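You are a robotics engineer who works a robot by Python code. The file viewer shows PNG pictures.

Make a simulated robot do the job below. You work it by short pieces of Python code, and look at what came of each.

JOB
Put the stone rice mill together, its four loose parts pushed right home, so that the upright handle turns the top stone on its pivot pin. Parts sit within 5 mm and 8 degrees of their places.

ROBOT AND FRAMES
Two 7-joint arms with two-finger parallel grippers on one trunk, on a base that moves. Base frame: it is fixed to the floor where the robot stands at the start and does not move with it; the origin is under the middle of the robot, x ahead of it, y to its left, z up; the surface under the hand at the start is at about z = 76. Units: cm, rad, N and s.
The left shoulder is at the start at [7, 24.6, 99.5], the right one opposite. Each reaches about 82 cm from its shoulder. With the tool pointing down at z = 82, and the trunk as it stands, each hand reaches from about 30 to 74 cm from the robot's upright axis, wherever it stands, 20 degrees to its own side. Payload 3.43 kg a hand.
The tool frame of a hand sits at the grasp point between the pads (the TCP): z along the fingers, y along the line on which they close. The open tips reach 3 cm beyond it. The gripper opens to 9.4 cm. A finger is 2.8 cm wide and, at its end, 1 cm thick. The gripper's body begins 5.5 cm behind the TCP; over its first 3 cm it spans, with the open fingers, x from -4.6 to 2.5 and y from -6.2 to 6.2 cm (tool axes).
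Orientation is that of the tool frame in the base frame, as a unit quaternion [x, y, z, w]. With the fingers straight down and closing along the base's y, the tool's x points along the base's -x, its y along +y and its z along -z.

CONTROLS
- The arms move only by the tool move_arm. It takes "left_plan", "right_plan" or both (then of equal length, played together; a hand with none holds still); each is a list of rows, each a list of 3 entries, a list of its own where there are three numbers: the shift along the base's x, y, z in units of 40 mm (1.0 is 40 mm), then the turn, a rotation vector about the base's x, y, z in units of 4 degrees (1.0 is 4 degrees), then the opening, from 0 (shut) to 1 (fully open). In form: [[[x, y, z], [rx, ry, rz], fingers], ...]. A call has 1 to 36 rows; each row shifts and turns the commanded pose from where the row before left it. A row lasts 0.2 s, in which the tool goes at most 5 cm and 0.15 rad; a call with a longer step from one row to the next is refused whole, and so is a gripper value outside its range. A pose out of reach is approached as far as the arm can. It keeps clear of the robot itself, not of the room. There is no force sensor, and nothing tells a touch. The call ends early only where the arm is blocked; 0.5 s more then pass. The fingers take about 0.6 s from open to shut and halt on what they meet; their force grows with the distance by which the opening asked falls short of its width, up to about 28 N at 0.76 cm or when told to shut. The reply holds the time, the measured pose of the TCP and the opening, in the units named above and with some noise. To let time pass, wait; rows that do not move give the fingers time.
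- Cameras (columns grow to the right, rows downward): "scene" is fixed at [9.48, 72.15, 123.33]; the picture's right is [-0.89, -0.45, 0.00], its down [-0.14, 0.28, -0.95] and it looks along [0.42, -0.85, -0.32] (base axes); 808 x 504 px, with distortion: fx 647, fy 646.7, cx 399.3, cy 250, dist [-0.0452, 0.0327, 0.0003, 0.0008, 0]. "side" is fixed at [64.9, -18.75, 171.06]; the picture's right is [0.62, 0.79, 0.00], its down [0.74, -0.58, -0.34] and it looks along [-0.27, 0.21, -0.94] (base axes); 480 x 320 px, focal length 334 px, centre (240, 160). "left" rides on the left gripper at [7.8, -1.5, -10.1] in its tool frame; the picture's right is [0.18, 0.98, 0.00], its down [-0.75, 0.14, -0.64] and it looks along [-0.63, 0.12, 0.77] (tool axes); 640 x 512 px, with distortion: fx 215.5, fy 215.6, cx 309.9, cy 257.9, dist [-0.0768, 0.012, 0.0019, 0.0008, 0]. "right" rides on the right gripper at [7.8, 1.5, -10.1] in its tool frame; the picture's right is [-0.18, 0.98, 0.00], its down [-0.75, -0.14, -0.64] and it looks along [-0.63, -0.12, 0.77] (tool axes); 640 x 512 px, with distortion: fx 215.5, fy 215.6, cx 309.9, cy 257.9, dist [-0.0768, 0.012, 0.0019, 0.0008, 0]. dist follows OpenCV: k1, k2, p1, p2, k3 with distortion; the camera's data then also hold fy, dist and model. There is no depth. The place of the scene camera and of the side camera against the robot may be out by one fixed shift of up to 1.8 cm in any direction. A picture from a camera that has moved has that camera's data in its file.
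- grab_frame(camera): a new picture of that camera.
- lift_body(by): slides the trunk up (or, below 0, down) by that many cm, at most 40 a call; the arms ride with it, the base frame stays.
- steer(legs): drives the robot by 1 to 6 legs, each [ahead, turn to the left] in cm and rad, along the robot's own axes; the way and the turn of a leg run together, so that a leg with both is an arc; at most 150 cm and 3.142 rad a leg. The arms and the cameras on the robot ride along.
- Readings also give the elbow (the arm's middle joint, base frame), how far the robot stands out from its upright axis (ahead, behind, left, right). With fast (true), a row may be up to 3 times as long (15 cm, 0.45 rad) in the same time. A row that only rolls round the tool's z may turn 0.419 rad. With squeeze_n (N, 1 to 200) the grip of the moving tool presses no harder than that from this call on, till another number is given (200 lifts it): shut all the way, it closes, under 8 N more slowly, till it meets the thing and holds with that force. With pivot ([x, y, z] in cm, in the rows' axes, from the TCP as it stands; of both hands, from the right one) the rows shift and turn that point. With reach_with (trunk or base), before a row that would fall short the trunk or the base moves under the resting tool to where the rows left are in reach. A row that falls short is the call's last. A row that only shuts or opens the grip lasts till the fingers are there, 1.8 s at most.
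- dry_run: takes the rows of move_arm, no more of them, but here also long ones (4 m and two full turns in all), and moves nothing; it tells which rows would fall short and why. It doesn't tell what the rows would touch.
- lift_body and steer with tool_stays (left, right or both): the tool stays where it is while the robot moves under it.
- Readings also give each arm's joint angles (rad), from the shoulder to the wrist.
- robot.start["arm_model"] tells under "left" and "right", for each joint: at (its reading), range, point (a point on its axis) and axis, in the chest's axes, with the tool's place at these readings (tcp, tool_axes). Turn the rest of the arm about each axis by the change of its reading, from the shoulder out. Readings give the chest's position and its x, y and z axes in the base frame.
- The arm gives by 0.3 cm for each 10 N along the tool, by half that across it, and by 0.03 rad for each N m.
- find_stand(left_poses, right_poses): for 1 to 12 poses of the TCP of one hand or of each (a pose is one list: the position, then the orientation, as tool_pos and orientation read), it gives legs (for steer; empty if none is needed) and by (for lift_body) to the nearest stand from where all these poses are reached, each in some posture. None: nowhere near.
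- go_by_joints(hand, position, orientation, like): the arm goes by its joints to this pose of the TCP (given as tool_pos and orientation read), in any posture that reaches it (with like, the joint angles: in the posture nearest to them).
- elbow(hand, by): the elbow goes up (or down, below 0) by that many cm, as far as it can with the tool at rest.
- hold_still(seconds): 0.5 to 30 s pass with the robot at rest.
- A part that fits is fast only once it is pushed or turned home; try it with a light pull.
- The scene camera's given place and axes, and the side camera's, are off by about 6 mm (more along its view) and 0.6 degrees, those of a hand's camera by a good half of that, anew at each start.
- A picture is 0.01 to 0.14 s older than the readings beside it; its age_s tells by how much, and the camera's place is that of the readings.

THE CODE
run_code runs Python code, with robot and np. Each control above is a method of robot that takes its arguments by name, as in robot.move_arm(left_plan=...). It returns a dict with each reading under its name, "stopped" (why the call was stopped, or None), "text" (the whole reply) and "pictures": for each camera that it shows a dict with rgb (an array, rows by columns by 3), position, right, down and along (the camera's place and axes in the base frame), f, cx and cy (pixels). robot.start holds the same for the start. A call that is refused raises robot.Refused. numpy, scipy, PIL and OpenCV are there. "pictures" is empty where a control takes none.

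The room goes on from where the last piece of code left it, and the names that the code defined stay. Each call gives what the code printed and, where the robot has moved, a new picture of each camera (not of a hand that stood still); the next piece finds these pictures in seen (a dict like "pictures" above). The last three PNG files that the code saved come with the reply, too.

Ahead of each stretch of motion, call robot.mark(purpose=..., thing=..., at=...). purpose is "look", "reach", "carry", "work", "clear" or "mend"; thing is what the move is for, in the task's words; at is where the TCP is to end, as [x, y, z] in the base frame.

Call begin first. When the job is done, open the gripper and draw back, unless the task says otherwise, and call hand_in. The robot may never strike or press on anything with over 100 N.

Request:
begin()

```text
The code runs in /workdir/runs/start0.
time: 0.0
left_tool_pos: [42.96, 14.35, 107.91]
left_orientation: [0.0, 1.0, 0.0, 0.001]
left_gripper_width: 9.41
left_joint angles: [2.96, 0.326, 0.595, 1.679, 0.194, -1.808, 1.166]
left_elbow: [14.36, 32.21, 126.76]
right_tool_pos: [38.19, -18.35, 98.57]
right_orientation: [0.0, 1.0, -0.001, 0.0]
right_gripper_width: 9.42
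right_joint angles: [2.96, 0.653, 0.609, 2.096, -0.176, -1.606, 1.276]
right_elbow: [13.9, -40.73, 122.47]
trunk travel left (down, up): [-57.5, 26.5]
robot x, y, heading: [-0.19, -0.4, 0.003]
stands out: [48.5, 27.2, 39.7, 48.5]
chest position: [0.04, 0.01, 99.38]
chest axes: [[1.0, 0.0, -0.0001], [0.0, 1.0, 0.0], [0.0001, 0.0, 1.0]]
at 0 s; pictures: scene, right, left, side
```

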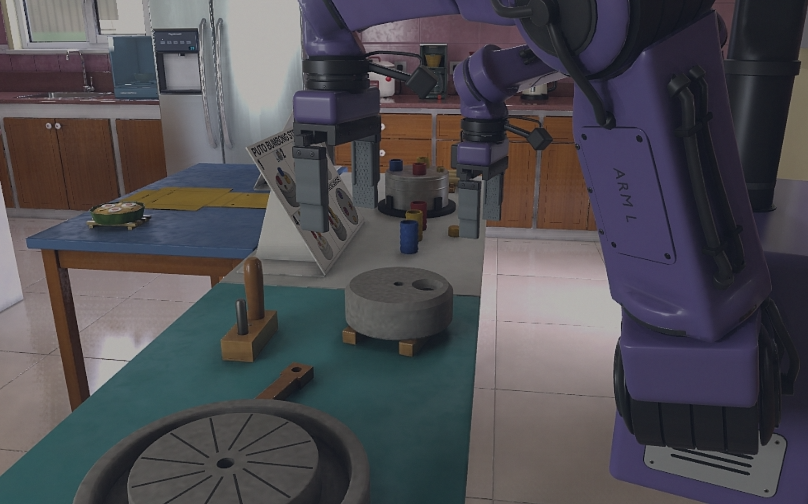

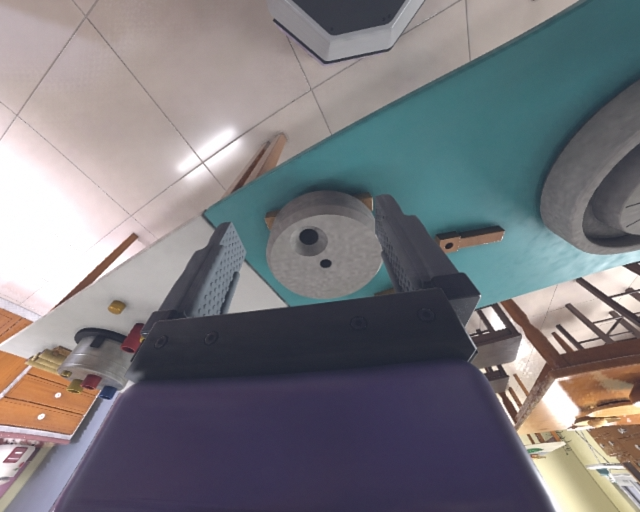

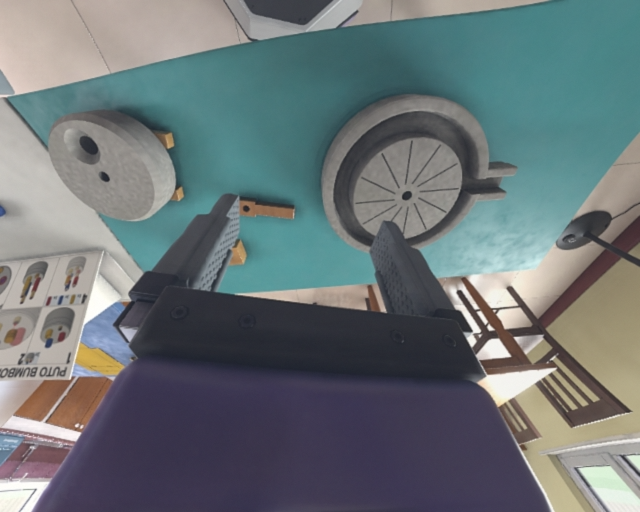

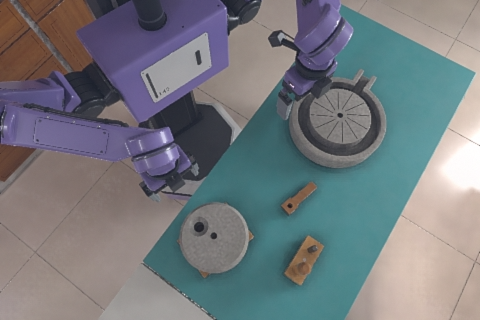

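```python
import numpy as np, cv2, os
from PIL import Image
print(robot.start.keys())
P0 = robot.start['pictures']
for k,v in P0.items():
    print(k, {a:(b if a!='rgb' else b.shape) for a,b in v.items()})
def crop(pic, x0,y0,x1,y1, s, name, gam=1.0):
    im = pic['rgb'] if isinstance(pic,dict) else pic
    c = im[y0:y1,x0:x1]
    c = cv2.resize(c,None,fx=s,fy=s,interpolation=cv2.INTER_CUBIC)
    if gam!=1.0:
        c = (255*(c/255.)**gam).clip(0,255).astype(np.uint8)
    Image.fromarray(c).save(name)
crop(P0['scene'],180,230,480,420,4,'a.png',0.65)
crop(P0['side'],160,60,400,300,5,'b.png',0.8)
crop(P0['left'],30,80,330,280,4,'c.png',0.8)
print(robot.start['arm_model'])
```

```text
dict_keys(['stopped', 'text', 'time', 'left_tool_pos', 'left_orientation', 'left_gripper_width', 'left_joint angles', 'left_elbow', 'right_tool_pos', 'right_orientation', 'right_gripper_width', 'right_joint angles', 'right_elbow', 'trunk travel left (down, up)', 'robot x, y, heading', 'stands out', 'chest position', 'chest axes', 'pictures', 'arm_model'])
scene {'position': array([  9.48,  72.15, 123.33]), 'right': array([-0.8946, -0.4469,  0.    ]), 'down': array([-0.1419,  0.2842, -0.9482]), 'along': array([ 0.4237, -0.8483, -0.3176]), 'f': 647.0, 'cx': 399.3, 'cy': 250.0, 'fy': 646.7, 'dist': array([-0.0452,  0.0327,  0.0003,  0.0008,  0.    ]), 'model': 'radial', 'age_s': 0.04, 'rgb': (504, 808, 3)}
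right {'position': array([ 30.4 , -17.07, 108.58]), 'right': array([ 0.1832,  0.9831, -0.0014]), 'down': array([ 0.7538, -0.1395,  0.6422]), 'along': array([ 0.6311, -0.1186, -0.7666]), 'f': 215.5, 'cx': 309.9, 'cy': 257.9, 'fy': 215.6, 'dist': array([-0.0768,  0.012 ,  0.0019,  0.0008,  0.    ]), 'model': 'radial', 'age_s': 0.041, 'rgb': (512, 640, 3)}
left {'position': array([ 35.  ,  12.63, 117.77]), 'right': array([-1.841e-01,  9.829e-01, -3.000e-04]), 'down': array([0.7544, 0.1415, 0.6409]), 'along': array([ 0.6301,  0.1177, -0.7676]), 'f': 215.5, 'cx': 309.9, 'cy': 257.9, 'fy': 215.6, 'dist': array([-0.0768,  0.012 ,  0.0019,  0.0008,  0.    ]), 'model': 'radial', 'age_s': 0.038, 'rgb': (512, 640, 3)}
side {'position': array([ 64.9 , -18.75, 171.06]), 'right': array([0.6176, 0.7865, 0.    ]), 'down': array([ 0.7401, -0.5811, -0.3385]), 'along': array([-0.2662,  0.209 , -0.941 ]), 'f': 334.2, 'cx': 240.0, 'cy': 160.0, 'age_s': 0.04, 'rgb': (320, 480, 3)}
{'left': {'at': [2.96008, 0.32673, 0.59463, 1.67901, 0.19303, -1.80746, 1.16518], 'range': [[-1.15192, 2.96706], [-0.40143, 2.56563], [-2.56563, 2.56563], [0.03491, 2.51327], [-2.86234, 2.86234], [-2.86234, 2.86234], [-3.00197, 3.00197]], 'point': [[6.99, 17.71, 0.01], [6.99, 24.63, 0.01], [8.47, 27.42, 8.1], [14.45, 32.35, 27.06], [24.04, 27.11, 29.03], [42.78, 14.33, 27.36], [42.79, 14.33, 21.86]], 'axis': [[0.0, -1.0, 0.0], [-0.9836, 0.0, 0.1804], [-0.1709, -0.3209, -0.9316], [0.503, 0.7845, -0.3626], [-0.8238, 0.5621, 0.0734], [-0.7961, -0.3421, 0.4991], [-0.0013, -0.0001, 1.0]], 'slides': [False, False, False, False, False, False, False], 'tcp': [42.8, 14.33, 8.36], 'tool_axes': [[-1.0, -0.0005, -0.0013], [-0.0005, 1.0, 0.0001], [0.0013, 0.0001, -1.0]]}, 'right': {'at': [2.96008, 0.6524, 0.60842, 2.09544, -0.17663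, -1.60535, 1.27496], 'range': [[-1.15192, 2.96706], [-0.40143, 2.56563], [-2.56563, 2.56563], [0.03491, 2.51327], [-2.86234, 2.86234], [-2.86234, 2.86234], [-3.00197, 3.00197]], 'point': [[6.99, -17.7, 0.01], [6.99, -24.62, 0.01], [8.24, -29.9, 6.8], [13.72, -40.86, 23.21], [22.67, -34.28, 23.11], [38.15, -18.42, 18.01], [38.15, -18.42, 12.51]], 'axis': [[0.0, -1.0, 0.0], [0.9836, 0.0, -0.1804], [0.1434, -0.6071, 0.7816], [-0.4724, 0.652, 0.5931], [0.6809, 0.6972, -0.2242], [0.8284, -0.2524, -0.5001], [0.0001, 0.0, -1.0]], 'slides': [False, False, False, False, False, False, False], 'tcp': [38.16, -18.42, -0.99], 'tool_axes': [[-1.0, 0.0, -0.0001], [-0.0001, 1.0, 0.0], [0.0001, 0.0, -1.0]]}}
at 0 s; pictures: a.png, b.png, c.png
```

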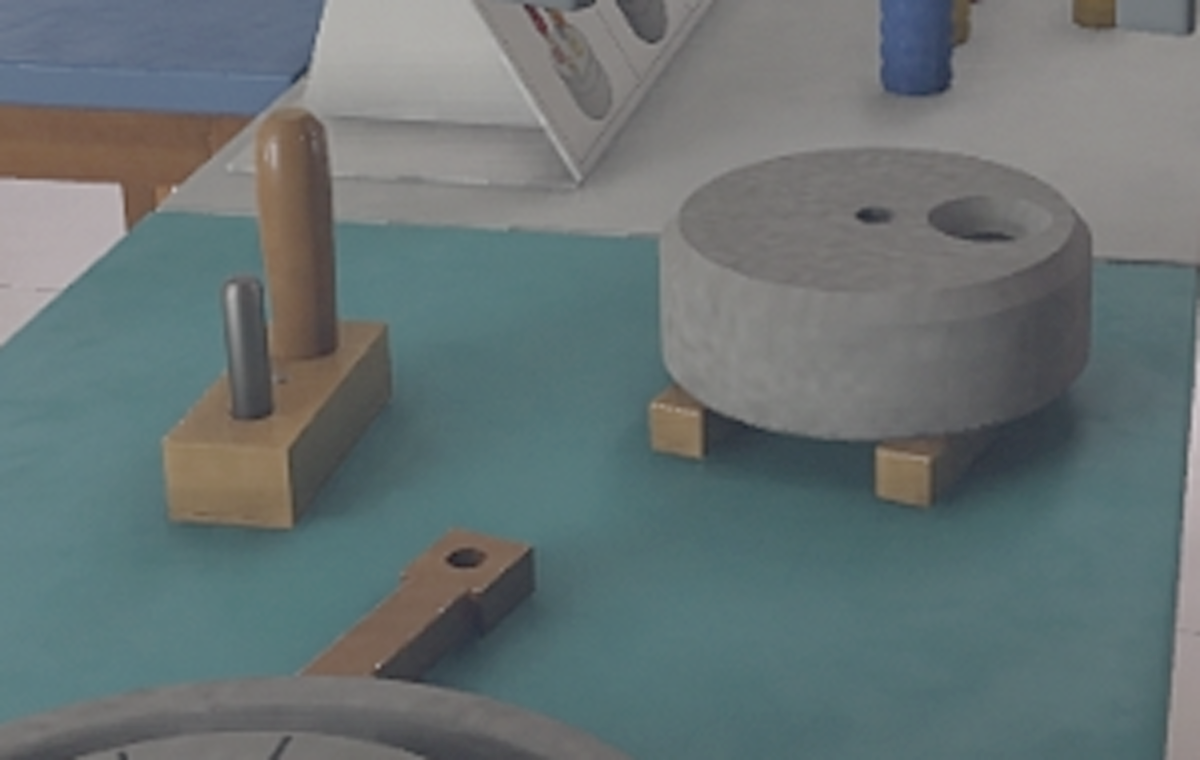

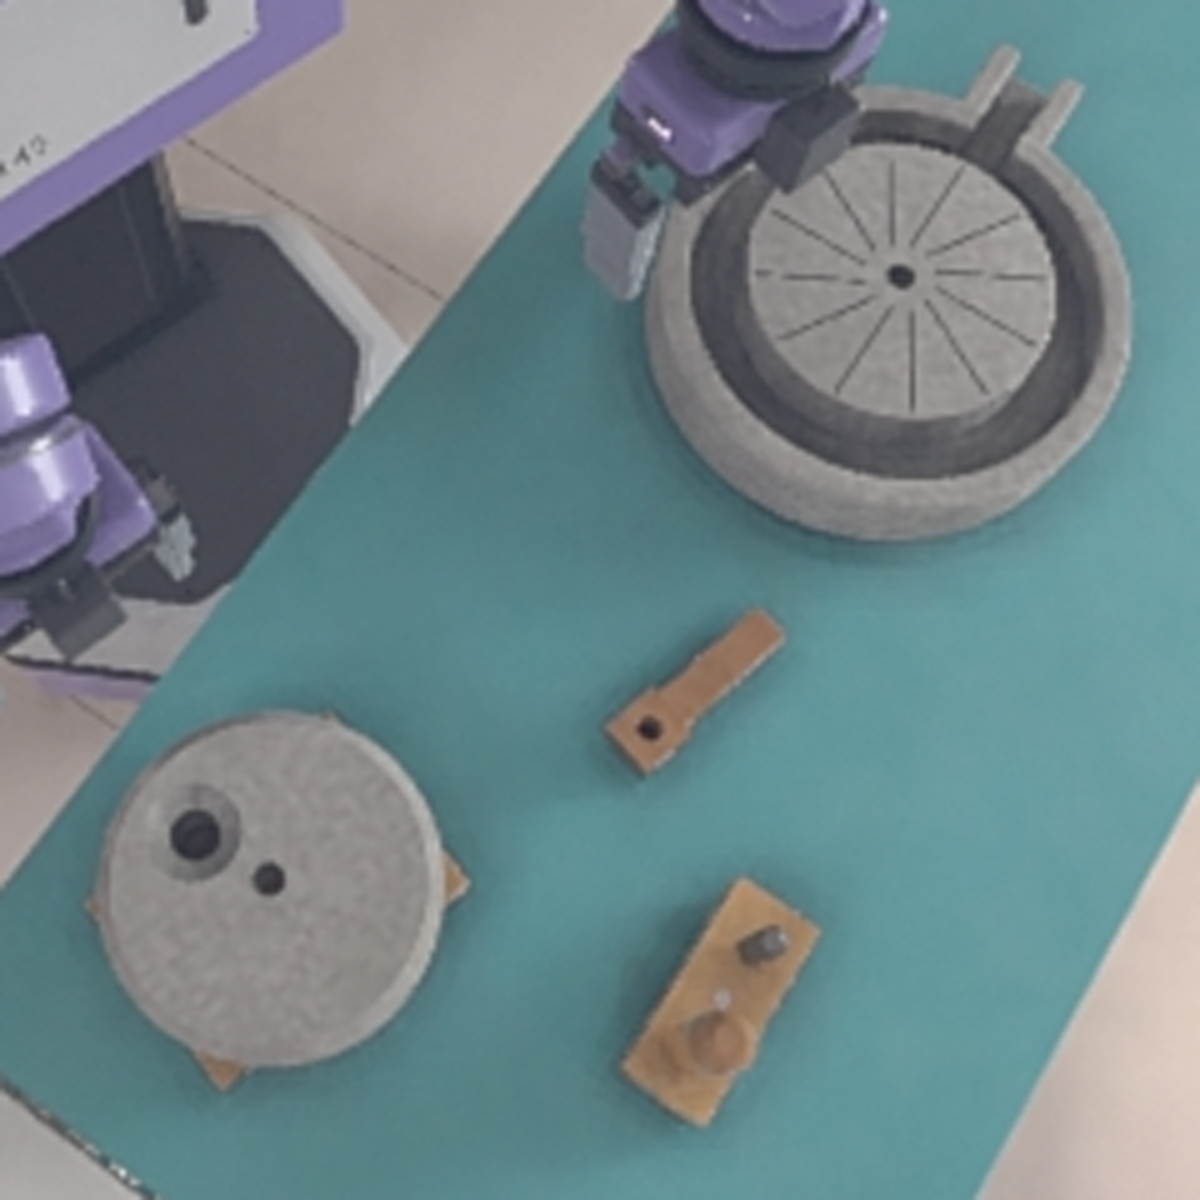

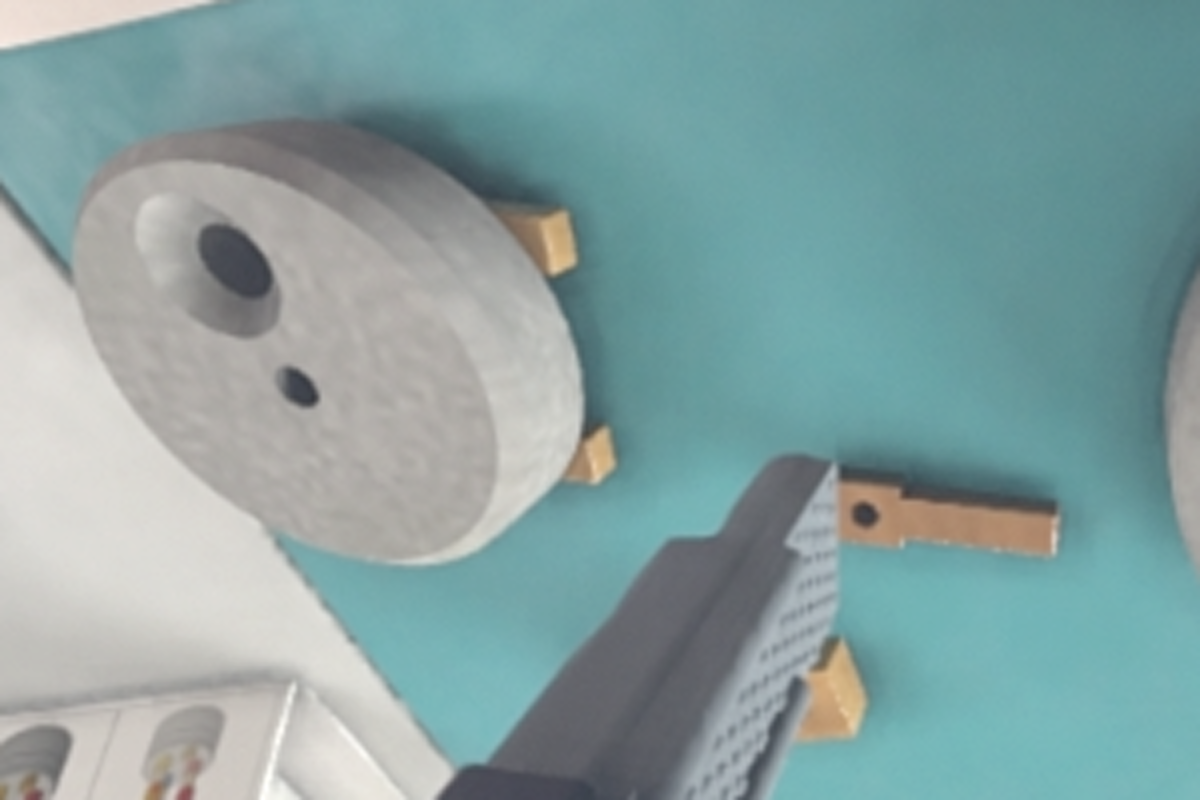

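```python
crop(P0['right'],240,170,520,320,5,'a.png',0.8)
crop(P0['scene'],50,350,400,504,4,'b.png',0.65)
crop(P0['left'],300,80,540,270,5,'c.png',0.8)
def K(p): return np.array([[p['f'],0,p['cx']],[0,p.get('fy',p['f']),p['cy']],[0,0,1.]])
def D(p): return np.array(p.get('dist',np.zeros(5)),float)
def Rm(p): return np.array([p['right'],p['down'],p['along']],float)
def ray(p,u,v):
    n = cv2.undistortPointsIter(np.array([[[u,v]]],float),K(p),D(p),None,None,(3,100,1e-9))[0,0]
    d = Rm(p).T@np.array([n[0],n[1],1.]); return np.array(p['position'],float), d/np.linalg.norm(d)
def onz(p,u,v,z):
    o,d=ray(p,u,v); return o+d*(z-o[2])/d[2]
def proj(p,X):
    X=np.atleast_2d(np.array(X,float)); c=(X-p['position'])@Rm(p).T
    return cv2.projectPoints(c,np.zeros(3),np.zeros(3),K(p),D(p))[0][:,0]
def tri(obs):
    A=np.zeros((3,3));b=np.zeros(3)
    for p,u,v in obs:
        o,d=ray(p,u,v);M=np.eye(3)-np.outer(d,d);A+=M;b+=M@o
    X=np.linalg.solve(A,b)
    return X,[np.round(proj(p,X)[0]-[u,v],1) for p,u,v in obs]
np.set_printoptions(precision=2,suppress=True)
S,Sd,L,R=P0['scene'],P0['side'],P0['left'],P0['right']
def c2(x0,y0,s,u,v): return (x0+(u+.5)/s-.5,y0+(v+.5)/s-.5)
print('stone hole',tri([(S,*c2(180,230,4,874,215)),(Sd,*c2(160,60,5,269,879)),(L,*c2(30,80,4,297,386)),(R,325.5,263.5)]))
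print('arm hole',tri([(S,*c2(180,230,4,466,558)),(Sd,*c2(160,60,5,650,728)),(L,*c2(30,80,4,865,514)),(R,449.5,245)]))
print('base hole',tri([(S,225.5,463),(Sd,*c2(160,60,5,900,276)),(L,407,195.5)]))
print('pin top',tri([(S,*c2(180,230,4,243,282)),(Sd,*c2(160,60,5,775,941))]))
print('handle top',tri([(S,*c2(180,230,4,292,115)),(Sd,*c2(160,60,5,722,1045))]))
```

```text
stone hole (array([ 52.59, -18.02,  84.03]), [array([11.6, -0.1]), array([-0.9,  2.7]), array([7. , 6.4]), array([5.1, 1.6])])
arm hole (array([58.19,  4.33, 77.39]), [array([10.9,  1.7]), array([-0.2,  1.8]), array([4.8, 4.2]), array([0.9, 2. ])])
base hole (array([47.28, 32.24, 83.49]), [array([9.7, 3.4]), array([0.3, 0.7]), array([1.6, 4.9])])
pin top (array([71.11,  1.23, 84.69]), [array([5.6, 0.5]), array([3.3, 0.8])])
handle top (array([72.93, -4.82, 89.25]), [array([6.6, 0.6]), array([4.4, 1.2])])
at 0 s; pictures: a.png, b.png, c.png
```

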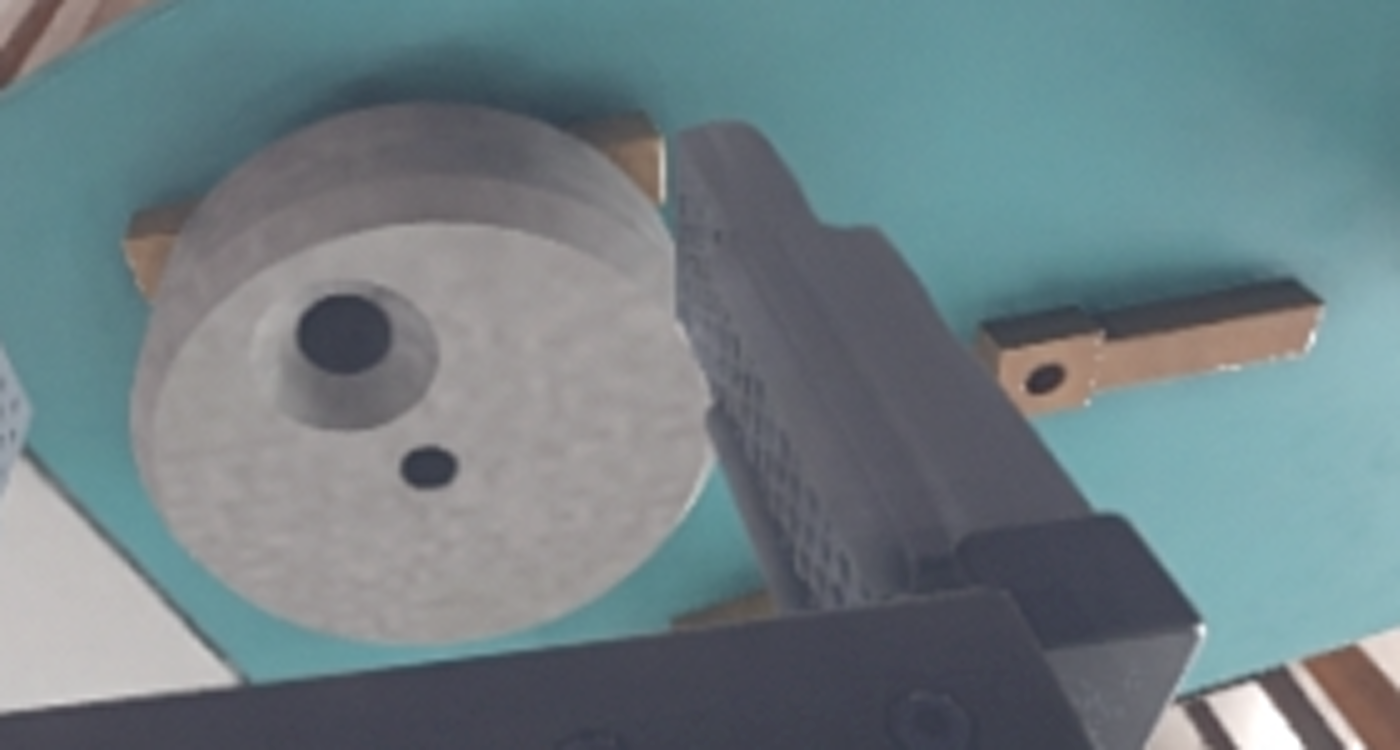

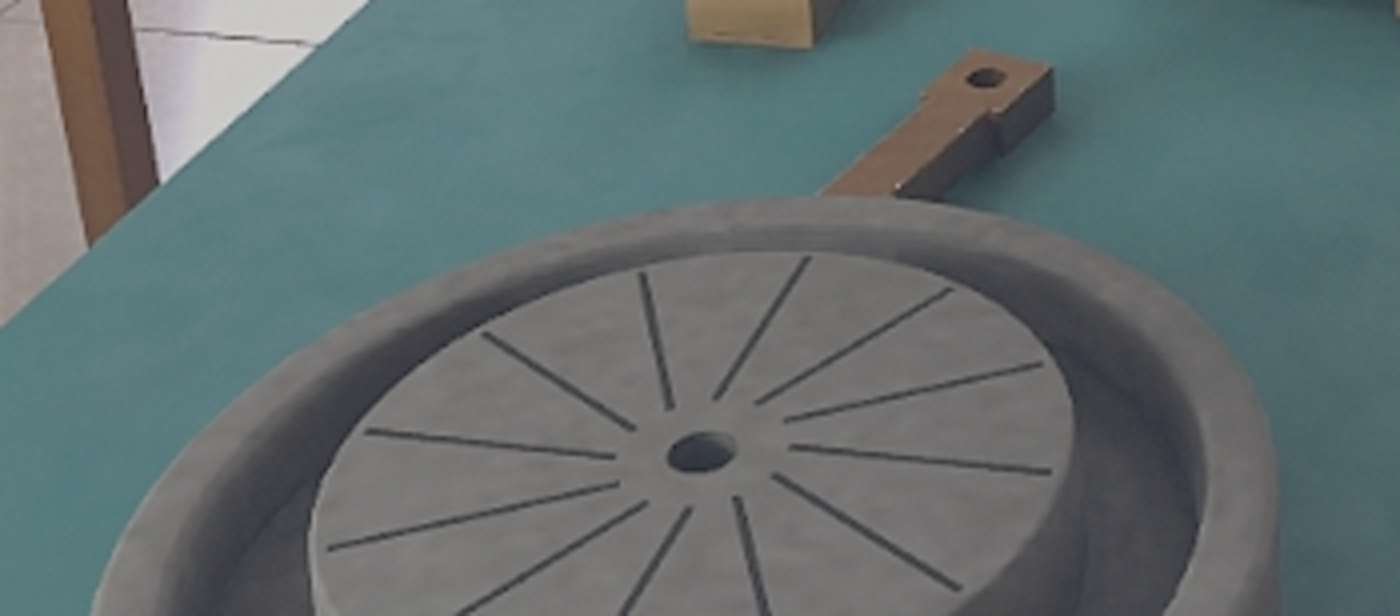

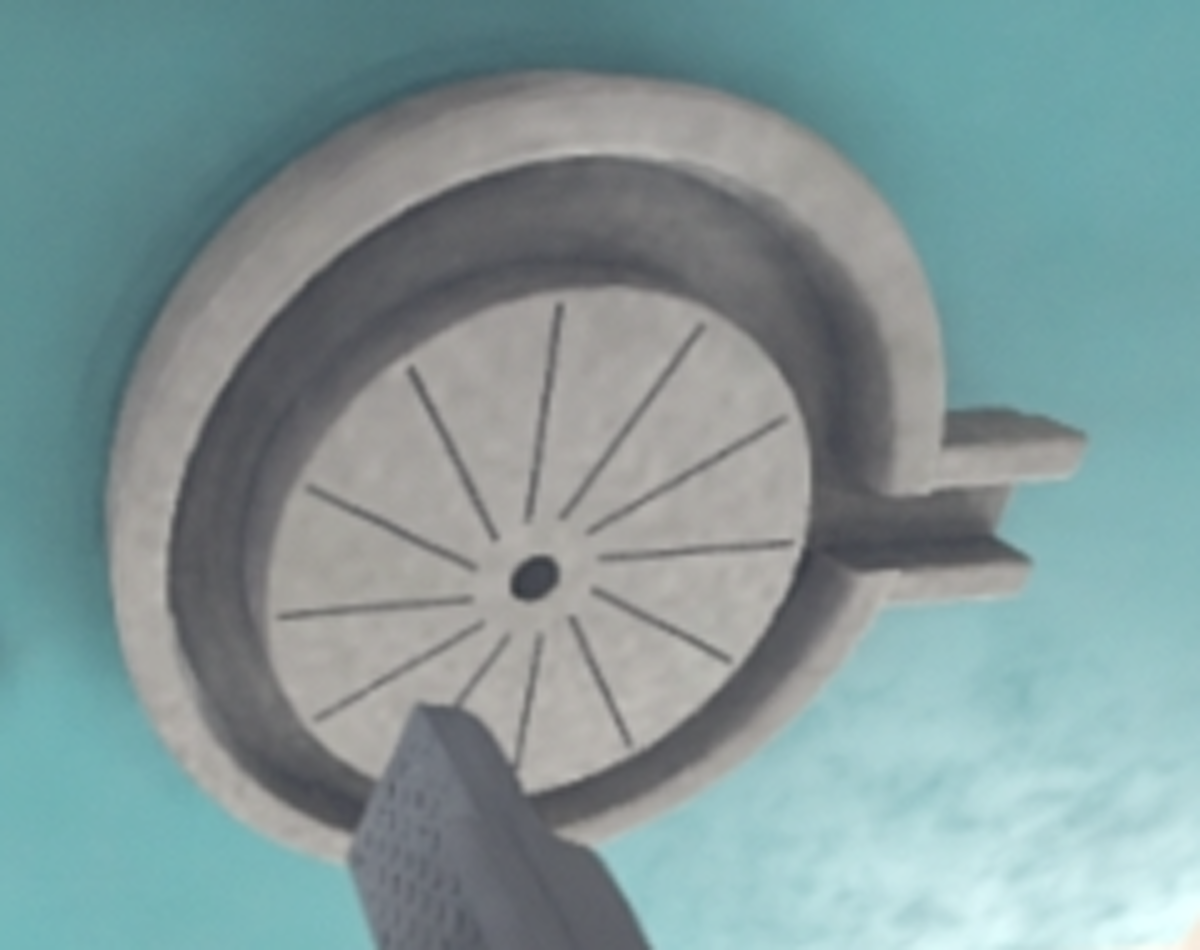

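```python
np.set_printoptions(precision=3,suppress=True)
def grab(cam,n=4):
    ps=[]
    for i in range(n):
        r=robot.grab_frame(camera=cam); ps.append(r['pictures'][cam] if 'pictures' in r else r)
    p=dict(ps[0]); p['rgb']=np.mean([q['rgb'].astype(float) for q in ps],0).round().astype(np.uint8)
    for k in ['position','right','down','along']:
        p[k]=np.mean([q[k] for q in ps],0)
    p['all']=ps; p['last']=r
    return p
G0={c:grab(c,6) for c in ['scene','side','left','right']}
for c in ['left','right']:
    for q in G0[c]['all']: print(c,q['position'],q['right'],q['along'])
print({k:v for k,v in G0['left']['last'].items() if k!='pictures'})
crop(G0['scene'],180,230,480,420,5,'a.png',0.65)
crop(G0['side'],160,180,340,300,8,'b.png',0.9)
crop(G0['side'],270,50,400,180,9,'c.png',0.9)
```

```text
left [ 35.    12.63 117.77] [-0.184  0.983 -0.   ] [ 0.63   0.118 -0.768]
left [ 35.    12.63 117.77] [-0.184  0.983 -0.   ] [ 0.63   0.118 -0.768]
left [ 35.    12.63 117.77] [-0.184  0.983 -0.   ] [ 0.63   0.118 -0.768]
left [ 35.    12.63 117.77] [-0.184  0.983 -0.   ] [ 0.63   0.118 -0.768]
left [ 35.    12.63 117.77] [-0.184  0.983 -0.   ] [ 0.63   0.118 -0.768]
left [ 35.    12.63 117.77] [-0.184  0.983 -0.   ] [ 0.63   0.118 -0.768]
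right [ 30.4  -17.07 108.58] [ 0.183  0.983 -0.001] [ 0.631 -0.119 -0.767]
right [ 30.4  -17.07 108.58] [ 0.183  0.983 -0.001] [ 0.631 -0.119 -0.767]
right [ 30.4  -17.07 108.58] [ 0.183  0.983 -0.001] [ 0.631 -0.119 -0.767]
right [ 30.4  -17.07 108.58] [ 0.183  0.983 -0.001] [ 0.631 -0.119 -0.767]
right [ 30.4  -17.07 108.58] [ 0.183  0.983 -0.001] [ 0.631 -0.119 -0.767]
right [ 30.4  -17.07 108.58] [ 0.183  0.983 -0.001] [ 0.631 -0.119 -0.767]
{'stopped': None, 'text': 'taken', 'taken': ''}
at 0 s; pictures: a.png, b.png, c.png
```

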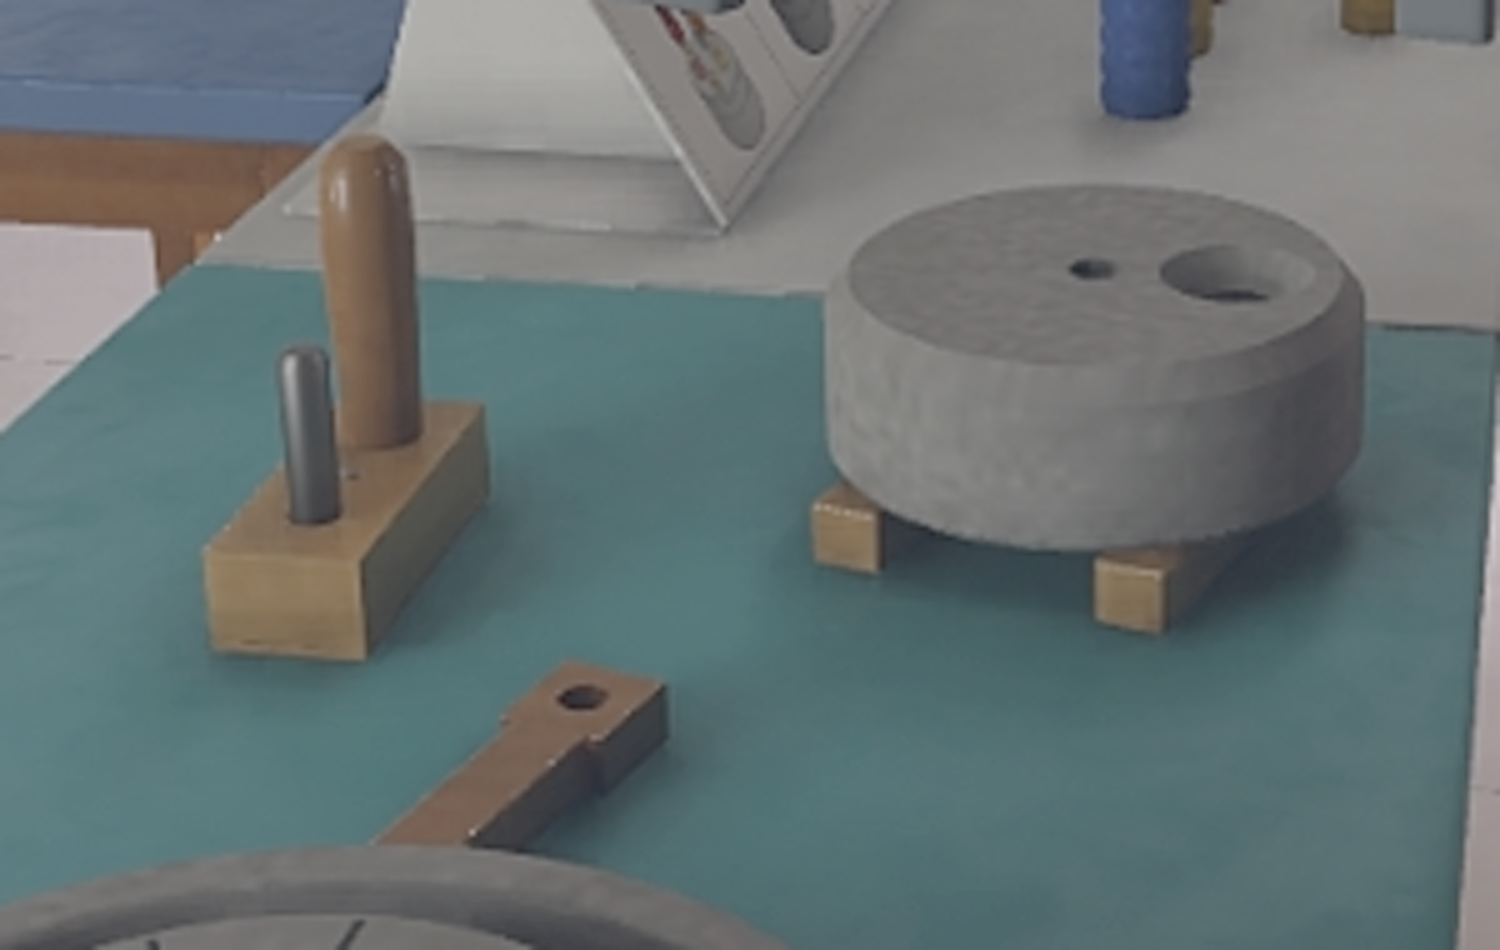

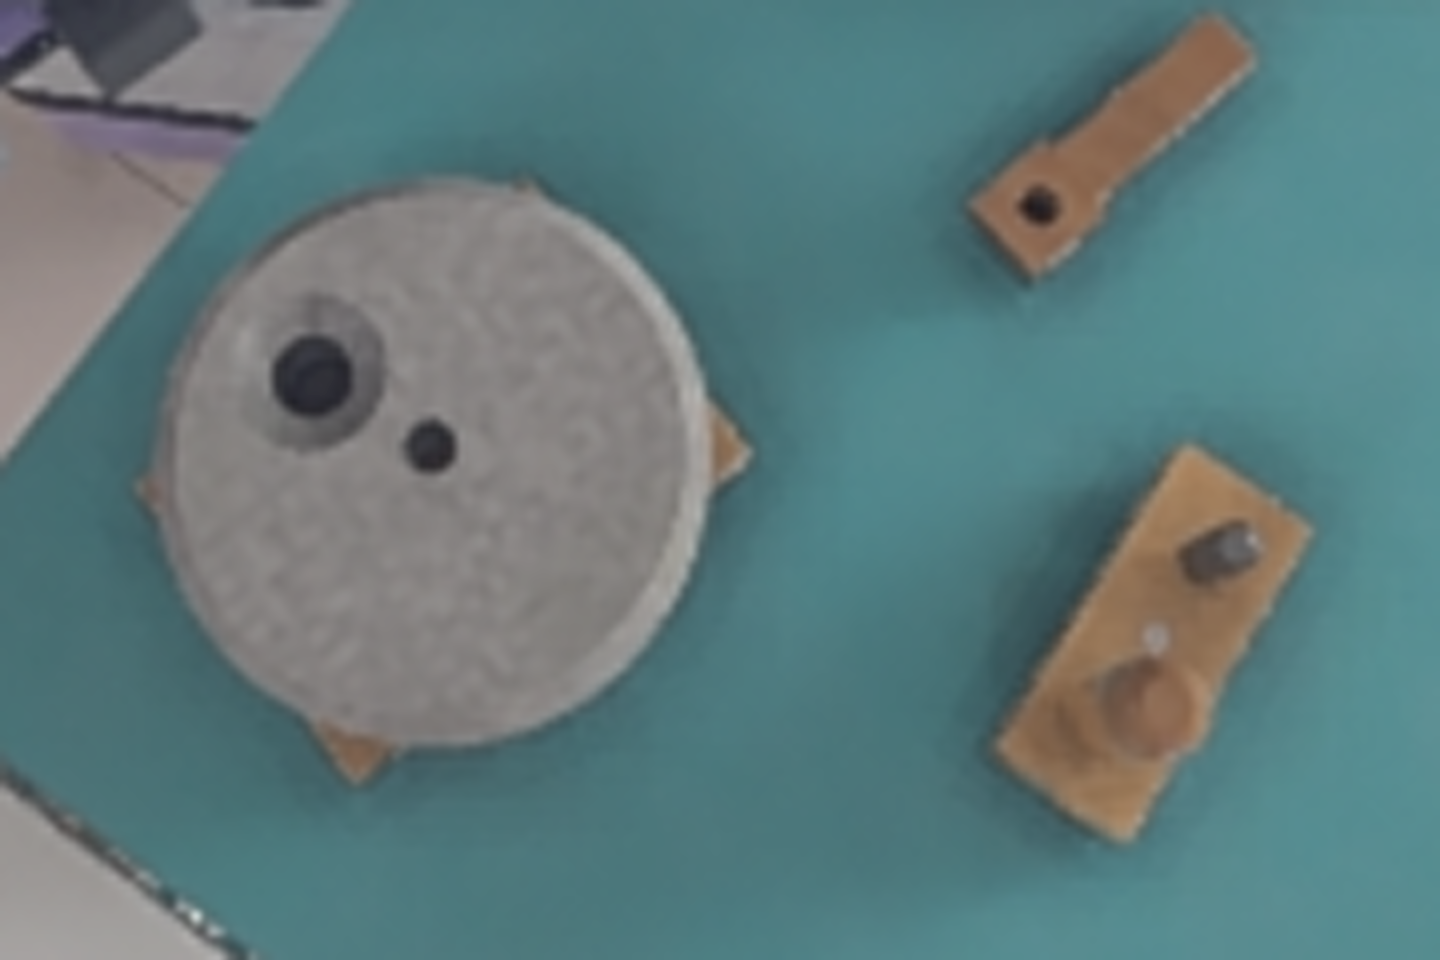

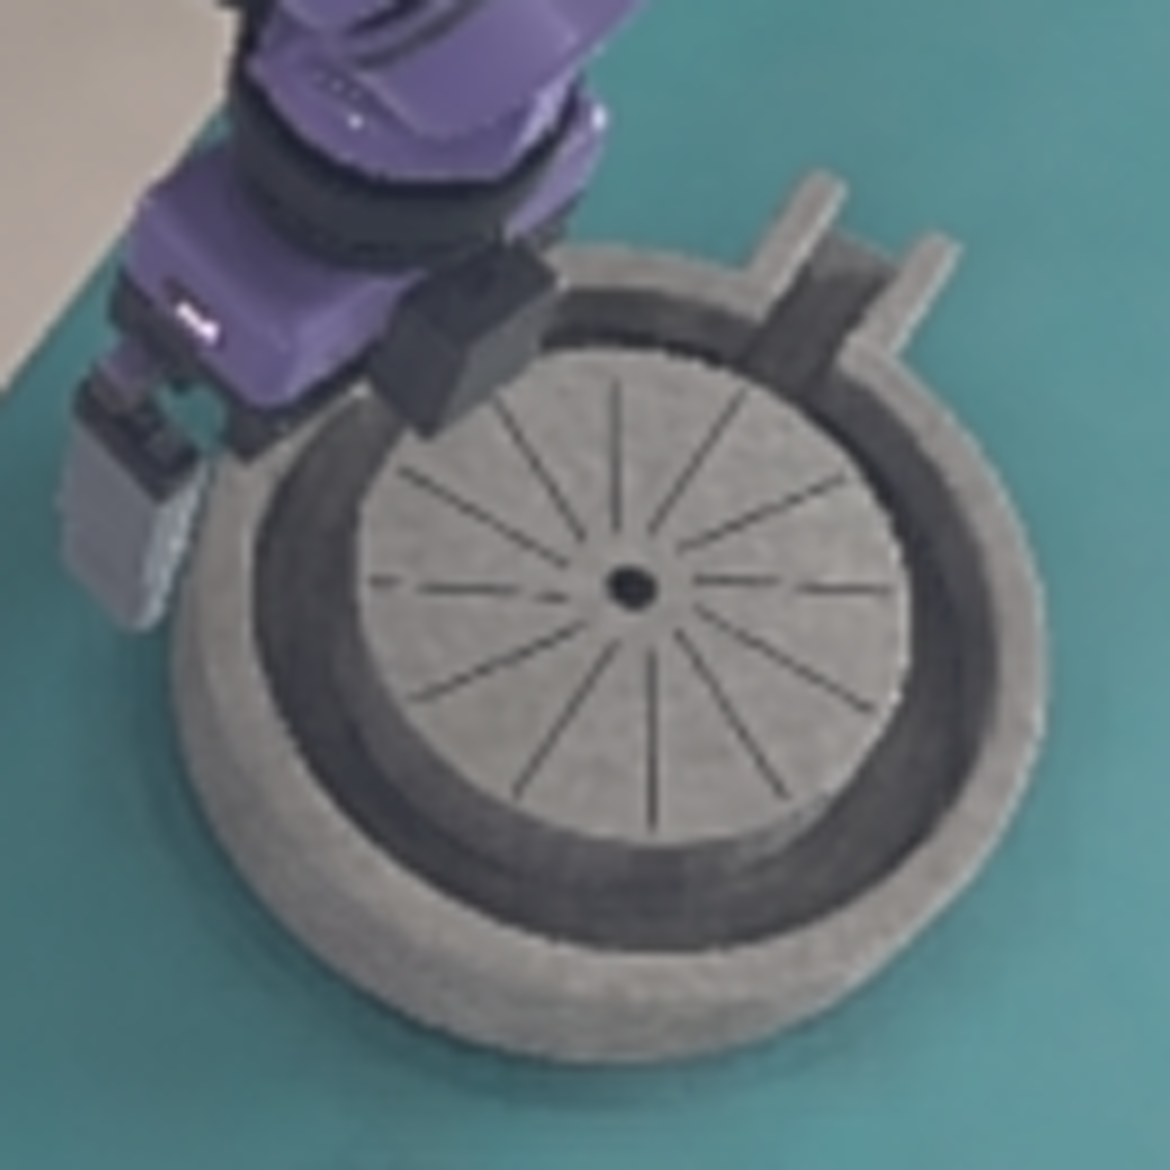

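```python
from scipy.optimize import least_squares
from scipy.spatial.transform import Rotation as Ro
V={'S':G0['scene'],'D':G0['side'],'L0':G0['left'],'R0':G0['right']}
CAM={'S':'scene','D':'side','L0':'left','R0':'right'}
OBS=[]
def ob(view,cr,d,sig=0.5):
    for n,(u,v) in d.items(): OBS.append((view,n,*c2(*cr,u,v),sig))
ob('D',(270,50,9),dict(g0=(746,390),g1=(848,474),g2=(890,591),g3=(874,713),g4=(788,799),g5=(653,831),g6=(515,797),g7=(410,702),g8=(368,579),g9=(398,466),g11=(616,378),bh=(631,587)))
ob('L0',(300,80,5),dict(g0=(793,543),g1=(731,662),g2=(631,747),g5=(316,719),g6=(277,617),g7=(307,486),g8=(411,366),g9=(560,304),g10=(704,324),g11=(788,417),bh=(535,578)))
for n in ['g%d'%i for i in range(12)]:
    o=[(V[a],u,v) for a,b,u,v,s in OBS if b==n]
    if len(o)>1:
        X,_=tri(o); q=proj(S,X)[0]; print(n,X,(q-[50,350])*4)
```

```text
g0 [43.813 41.309 81.79 ] [594.292 821.857]
g1 [48.359 41.272 82.398] [433.986 726.162]
g2 [52.346 38.962 82.891] [380.606 587.314]
g5 [53.628 26.574 83.083] [696.261 294.353]
g6 [50.014 23.906 83.062] [863.312 279.86 ]
g7 [45.439 23.505 83.019] [1009.6    317.213]
g8 [41.261 25.549 82.761] [1100.081  409.619]
g9 [38.606 29.642 81.968] [1102.444  561.276]
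g11 [40.197 39.542 80.035] [790.844 889.512]
at 0 s; pictures: none, as the robot has not moved
```

```python
for vw in ['D','L0']:
    c=[onz(V[vw],u,v,83.5) for a,b,u,v,s in OBS if a==vw and b=='bh'][0]
    print(vw,c)
    for a,b,u,v,s in OBS:
        if a==vw and b!='bh':
            X=onz(V[a],u,v,83.5)-c; print(b,round(np.hypot(*X[:2]),2),round(np.degrees(np.arctan2(X[1],X[0])),1))
c=onz(S,*c2(50,350,4,703,452),83.5);print(c)
for u,v in [(808,257),(953,288),(1043,364),(1052,471),(961,590),(642,272),(483,333),(365,432),(327,549)]:
    X=onz(S,*c2(50,350,4,u,v),83.5)-c; print((u,v),round(np.hypot(*X[:2]),2),round(np.degrees(np.arctan2(X[1],X[0])),1))
```

```text
D [47.082 32.325 83.5  ]
g0 8.65 109.9
g1 8.65 80.6
g2 8.4 50.9
g3 8.6 20.3
g4 8.61 -8.8
g5 8.6 -39.3
g6 8.65 -68.9
g7 8.56 -99.4
g8 8.54 -130.1
g9 8.51 -159.8
g11 7.8 139.8
L0 [46.467 31.446 83.5  ]
g0 8.75 110.5
g1 8.71 80.3
g2 8.74 50.7
g5 8.72 -39.3
g6 8.78 -69.1
g7 8.77 -99.3
g8 8.74 -129.5
g9 8.7 -159.3
g10 8.73 170.4
g11 8.76 140.4
[48.521 32.229 83.5  ]
(808, 257) 8.66 -68.3
(953, 288) 8.73 -98.4
(1043, 364) 8.72 -128.3
(1052, 471) 8.7 -157.8
(961, 590) 8.69 171.8
(642, 272) 8.67 -38.4
(483, 333) 8.65 -8.3
(365, 432) 8.67 21.9
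(327, 549) 8.7 51.7
at 0 s; pictures: none, as the robot has not moved
```

```python
OBS=[o for o in OBS if not(o[0]=='D' and o[1] in('g11','g2'))]
ob('S',(50,350,4),dict(g6=(808,257),g7=(953,288),g8=(1043,364),g9=(1052,471),g10=(961,590),g5=(642,272),g4=(483,333),g3=(365,432),g2=(327,549),bh=(703,452)))
# stone, arm, stand, battens
ob('S',(180,230,5),dict(sh=(1093,268),fh=(1237,273),ah=(583,697),a1=(667,683),a2=(566,660),st1=(362,560),st2=(204,549),st3=(485,404),screw=(352,475),pinb=(315,514),pint=(304,349),hant=(366,142),
   b1a=(1167,572),b1b=(1095,565),b2a=(880,513),b2b=(811,507),b1ab=(1166,633),b1bb=(1096,626),b2ab=(881,574),b2bb=(813,568),st1b=(366,660),st2b=(211,653),st3b=(490,498),a1b=(668,738)),0.6)
ob('D',(160,180,8),dict(sh=(430,446),fh=(305,372),ah=(1039,205),a1=(968,206),a2=(1033,281),a3=(1213,9),a4=(1260,57),st1=(1188,441),st2=(1315,528),st3=(994,749),st4=(1129,846),screw=(1156,637),pinb=(1203,561),pint=(1243,544),hant=(1155,708),b2b=(754,453),b2d=(358,786),b1c=(135,486)),0.5)
ob('L0',(30,80,4),dict(sh=(297,386),ah=(865,514),a3=(1058,515),a4=(1055,555),b1a=(537,221),b1b=(548,277),b1ab=(569,209),b1bb=(578,264),b2b=(591,486),b2ab=(609,427),b2bb=(616,467),st1=(825,668),st2=(852,740),st1b=(840,637),st2b=(868,703)),0.7)
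ob('R0',(240,170,5),dict(sh=(429,467),fh=(345,355),ah=(1045,379),a1=(1000,351),a1b=(978,326),a3=(1323,304),a4=(1312,350),b1a=(661,137),b1b=(664,203),b1ab=(643,112),b1c=(122,240)),0.6)
PL={'bed':['g%d'%i for i in range(12)]+['bh'],'stone':['sh','fh'],'arm':['ah','a1','a2','a3','a4'],'stand':['st1','st2','st3','st4','screw','pinb'],
    'bat':['b1a','b1b','b2a','b2b','b2d','b1c'],'table':['b1ab','b1bb','b2ab','b2bb','st1b','st2b','st3b','a1b']}
def corr(p,d):
    # d: 3 shift (camera axes), 3 rot (camera axes)
    q=dict(p);R0=Rm(p);Rn=Ro.from_rotvec(d[3:]).as_matrix()@R0
    q['position']=np.array(p['position'])+R0.T@d[:3];q['right'],q['down'],q['along']=Rn
    return q
CAMS=['scene','side','left','right']
CAL={c:np.zeros(6) for c in CAMS}
def BA(verbose=True,extra=None,vs=(0.04,0.0012)):
    global CAL,PT,ZP,VC
    names=sorted({o[1] for o in OBS});pls=list(PL);inpl={n:k for k in pls for n in PL[k]}
    cnt={n:sum(o[1]==n for o in OBS) for n in names}
    names=[n for n in names if cnt[n]>1 or n in inpl]
    O=[o for o in OBS if o[1] in names]
    hv=[v for v in V if CAM[v] in('left','right') and any(o[0]==v for o in O)]
    X0={}
    for n in names:
        o=[(corr(V[a],CAL[CAM[a]]),u,v) for a,b,u,v,s in O if b==n]
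        if len(o)>1: X0[n]=tri(o)[0]
    z0={k:np.median([X0[n][2] for n in PL[k] if n in X0]) for k in pls}
    for n in names:
        if n not in X0:
            a,b,u,v,s=[o for o in O if o[1]==n][0];X0[n]=onz(V[a],u,v,z0[inpl[n]])
    x0=np.r_[np.concatenate([CAL[c] for c in CAMS]),np.zeros(6*len(hv)),[z0[k] for k in pls],np.concatenate([X0[n] for n in names])]
    byv={v:[o for o in O if o[0]==v] for v in V}
    def unpack(x):
        cal={c:x[6*i:6*i+6] for i,c in enumerate(CAMS)};i0=24
        dv={v:x[i0+6*i:i0+6*i+6] for i,v in enumerate(hv)};i0+=6*len(hv)
        zp=dict(zip(pls,x[i0:i0+len(pls)]));i0+=len(pls)
        pt=dict(zip(names,x[i0:].reshape(-1,3)))
        vc={v:corr(V[v],cal[CAM[v]]+dv.get(v,0)) for v in V}
        return cal,dv,zp,pt,vc
    def res(x):
        cal,dv,zp,pt,vc=unpack(x);r=[]
        for v,oo in byv.items():
            if oo:
                q=proj(vc[v],[pt[o[1]] for o in oo]);r.append(((q-[[o[2],o[3]] for o in oo])/np.array([o[4] for o in oo])[:,None]).ravel())
        for c in CAMS:
            sp,sr=(1.0,0.008) if c in('scene','side') else (0.25,0.005)
            r.append(np.r_[cal[c][:3]/sp,cal[c][3:]/sr])
        for v in hv: r.append(np.r_[dv[v][:3]/vs[0],dv[v][3:]/vs[1]])
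        r.append([(pt[n][2]-zp[inpl[n]])/0.02 for n in names if n in inpl])
        if extra: r.append(extra(pt,zp,vc))
        return np.concatenate(r)
    s=least_squares(res,x0,loss='soft_l1',f_scale=2.0,x_scale='jac',max_nfev=40)
    CAL,dv,ZP,PT,VC=unpack(s.x)
    if verbose:
        for c in CAMS: print(c,CAL[c][:3],np.degrees(CAL[c][3:]))
        print({k:round(v,2) for k,v in ZP.items()})
        for o in O:
            e=proj(VC[o[0]],PT[o[1]])[0]-o[2:4]
            if np.hypot(*e)>2.5*o[4]: print('bad',o[:2],e)
        print('cost',s.cost,len(s.fun),len(x0))
    return s
s=BA()
for n in PT: print(n,PT[n])
```

```text
scene [1.523 0.229 0.271] [-0.34  -0.786 -0.401]
side [-0.853  0.193 -0.619] [-0.099  0.302  0.293]
left [0.014 0.051 0.013] [-0.005 -0.081  0.099]
right [ 0.08  -0.009  0.037] [-0.057 -0.021 -0.124]
{'bed': np.float64(84.1), 'stone': np.float64(84.39), 'arm': np.float64(78.02), 'stand': np.float64(79.65), 'bat': np.float64(78.31), 'table': np.float64(76.23)}
cost 22.63244289539088 274 168
a1 [55.626  1.619 78.016]
a1b [55.714  1.653 76.226]
a2 [59.082  1.688 78.015]
a3 [55.522 13.19  78.015]
a4 [57.734 13.479 78.015]
ah [57.2    3.544 78.02 ]
b1a [ 45.316 -10.421  78.317]
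b1ab [ 45.335 -10.41   76.226]
b1b [ 47.607 -10.295  78.311]
b1bb [ 47.536 -10.098  76.225]
b1c [ 45.673 -27.266  78.315]
b2a [ 55.341 -10.402  78.314]
b2ab [ 55.283 -10.071  76.228]
b2b [57.655 -9.988 78.313]
b2bb [57.551 -9.839 76.224]
b2d [ 58.143 -26.863  78.314]
bh [46.273 31.182 84.1  ]
fh [ 47.243 -20.33   84.393]
g0 [43.241 39.226 84.101]
g1 [47.664 39.618 84.102]
g10 [37.791 32.586 84.101]
g11 [39.624 36.65  84.101]
g2 [51.691 37.841 84.101]
g3 [54.289 34.224 84.099]
g4 [54.743 29.792 84.102]
g5 [52.93  25.739 84.103]
g6 [49.373 23.126 84.099]
g7 [44.904 22.669 84.102]
g8 [40.831 24.538 84.103]
g9 [38.266 28.12  84.103]
hant [71.475 -6.328 89.753]
pinb [69.758 -0.333 79.65 ]
pint [69.709 -0.297 85.207]
screw [70.588 -3.197 79.649]
sh [ 51.655 -18.584  84.394]
st1 [66.378  1.743 79.652]
st1b [66.558  1.681 76.227]
st2 [71.224  3.213 79.653]
st2b [71.207  3.352 76.226]
st3 [70.043 -9.67  79.65 ]
st3b [70.047 -9.533 76.226]
st4 [74.915 -8.201 79.651]
at 0 s; pictures: none, as the robot has not moved
```

```python
def circ(c,r,z=None,n=120):
    t=np.linspace(0,2*np.pi,n);z=c[2] if z is None else z
    return np.c_[c[0]+r*np.cos(t),c[1]+r*np.sin(t),np.full(n,z)]
def over(p,box,s,curves,name=None,gam=0.8,pts=()):
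    x0,y0,x1,y1=box;c=cv2.resize(p['rgb'][y0:y1,x0:x1],None,fx=s,fy=s,interpolation=cv2.INTER_CUBIC)
    c=np.ascontiguousarray((255*(c/255.)**gam).clip(0,255).astype(np.uint8))
    cols=[(255,0,0),(255,255,0),(0,255,0),(0,255,255),(255,0,255),(255,128,0),(80,80,255)]
    for i,cv in enumerate(curves):
        q=(proj(p,cv)-[x0,y0]+.5)*s-.5
        cv2.polylines(c,[np.round(q*16).astype(np.int32)],False,cols[i%7],1,cv2.LINE_AA,4)
    for X in pts:
        q=(proj(p,X)[0]-[x0,y0]+.5)*s-.5;cv2.drawMarker(c,tuple(int(round(a)) for a in q),(255,0,0),cv2.MARKER_CROSS,12,1)
    if name: Image.fromarray(c).save(name)
    return c
sh,fh,bh=PT['sh'],PT['fh'],PT['bh']
cs=[circ(sh,8.2),circ(sh,9,83.4),circ(sh,9,78.3),circ(fh,2.5),circ(fh,1.4,82.7),circ(sh,0.8)]
over(VC['S'],(335,255,465,365),9,cs,'a.png',0.65)
over(VC['R0'],(255,180,395,310),8,cs,'b.png')
cb=[circ(bh,9),circ(bh,12.5,83),circ(bh,14,83),circ(bh,9,80.5),circ(bh,0.8),circ(bh,14,76.2)]
over(VC['L0'],(300,80,540,270),5,cb,'c.png')
```

```text
at 0 s; pictures: a.png, b.png, c.png
```

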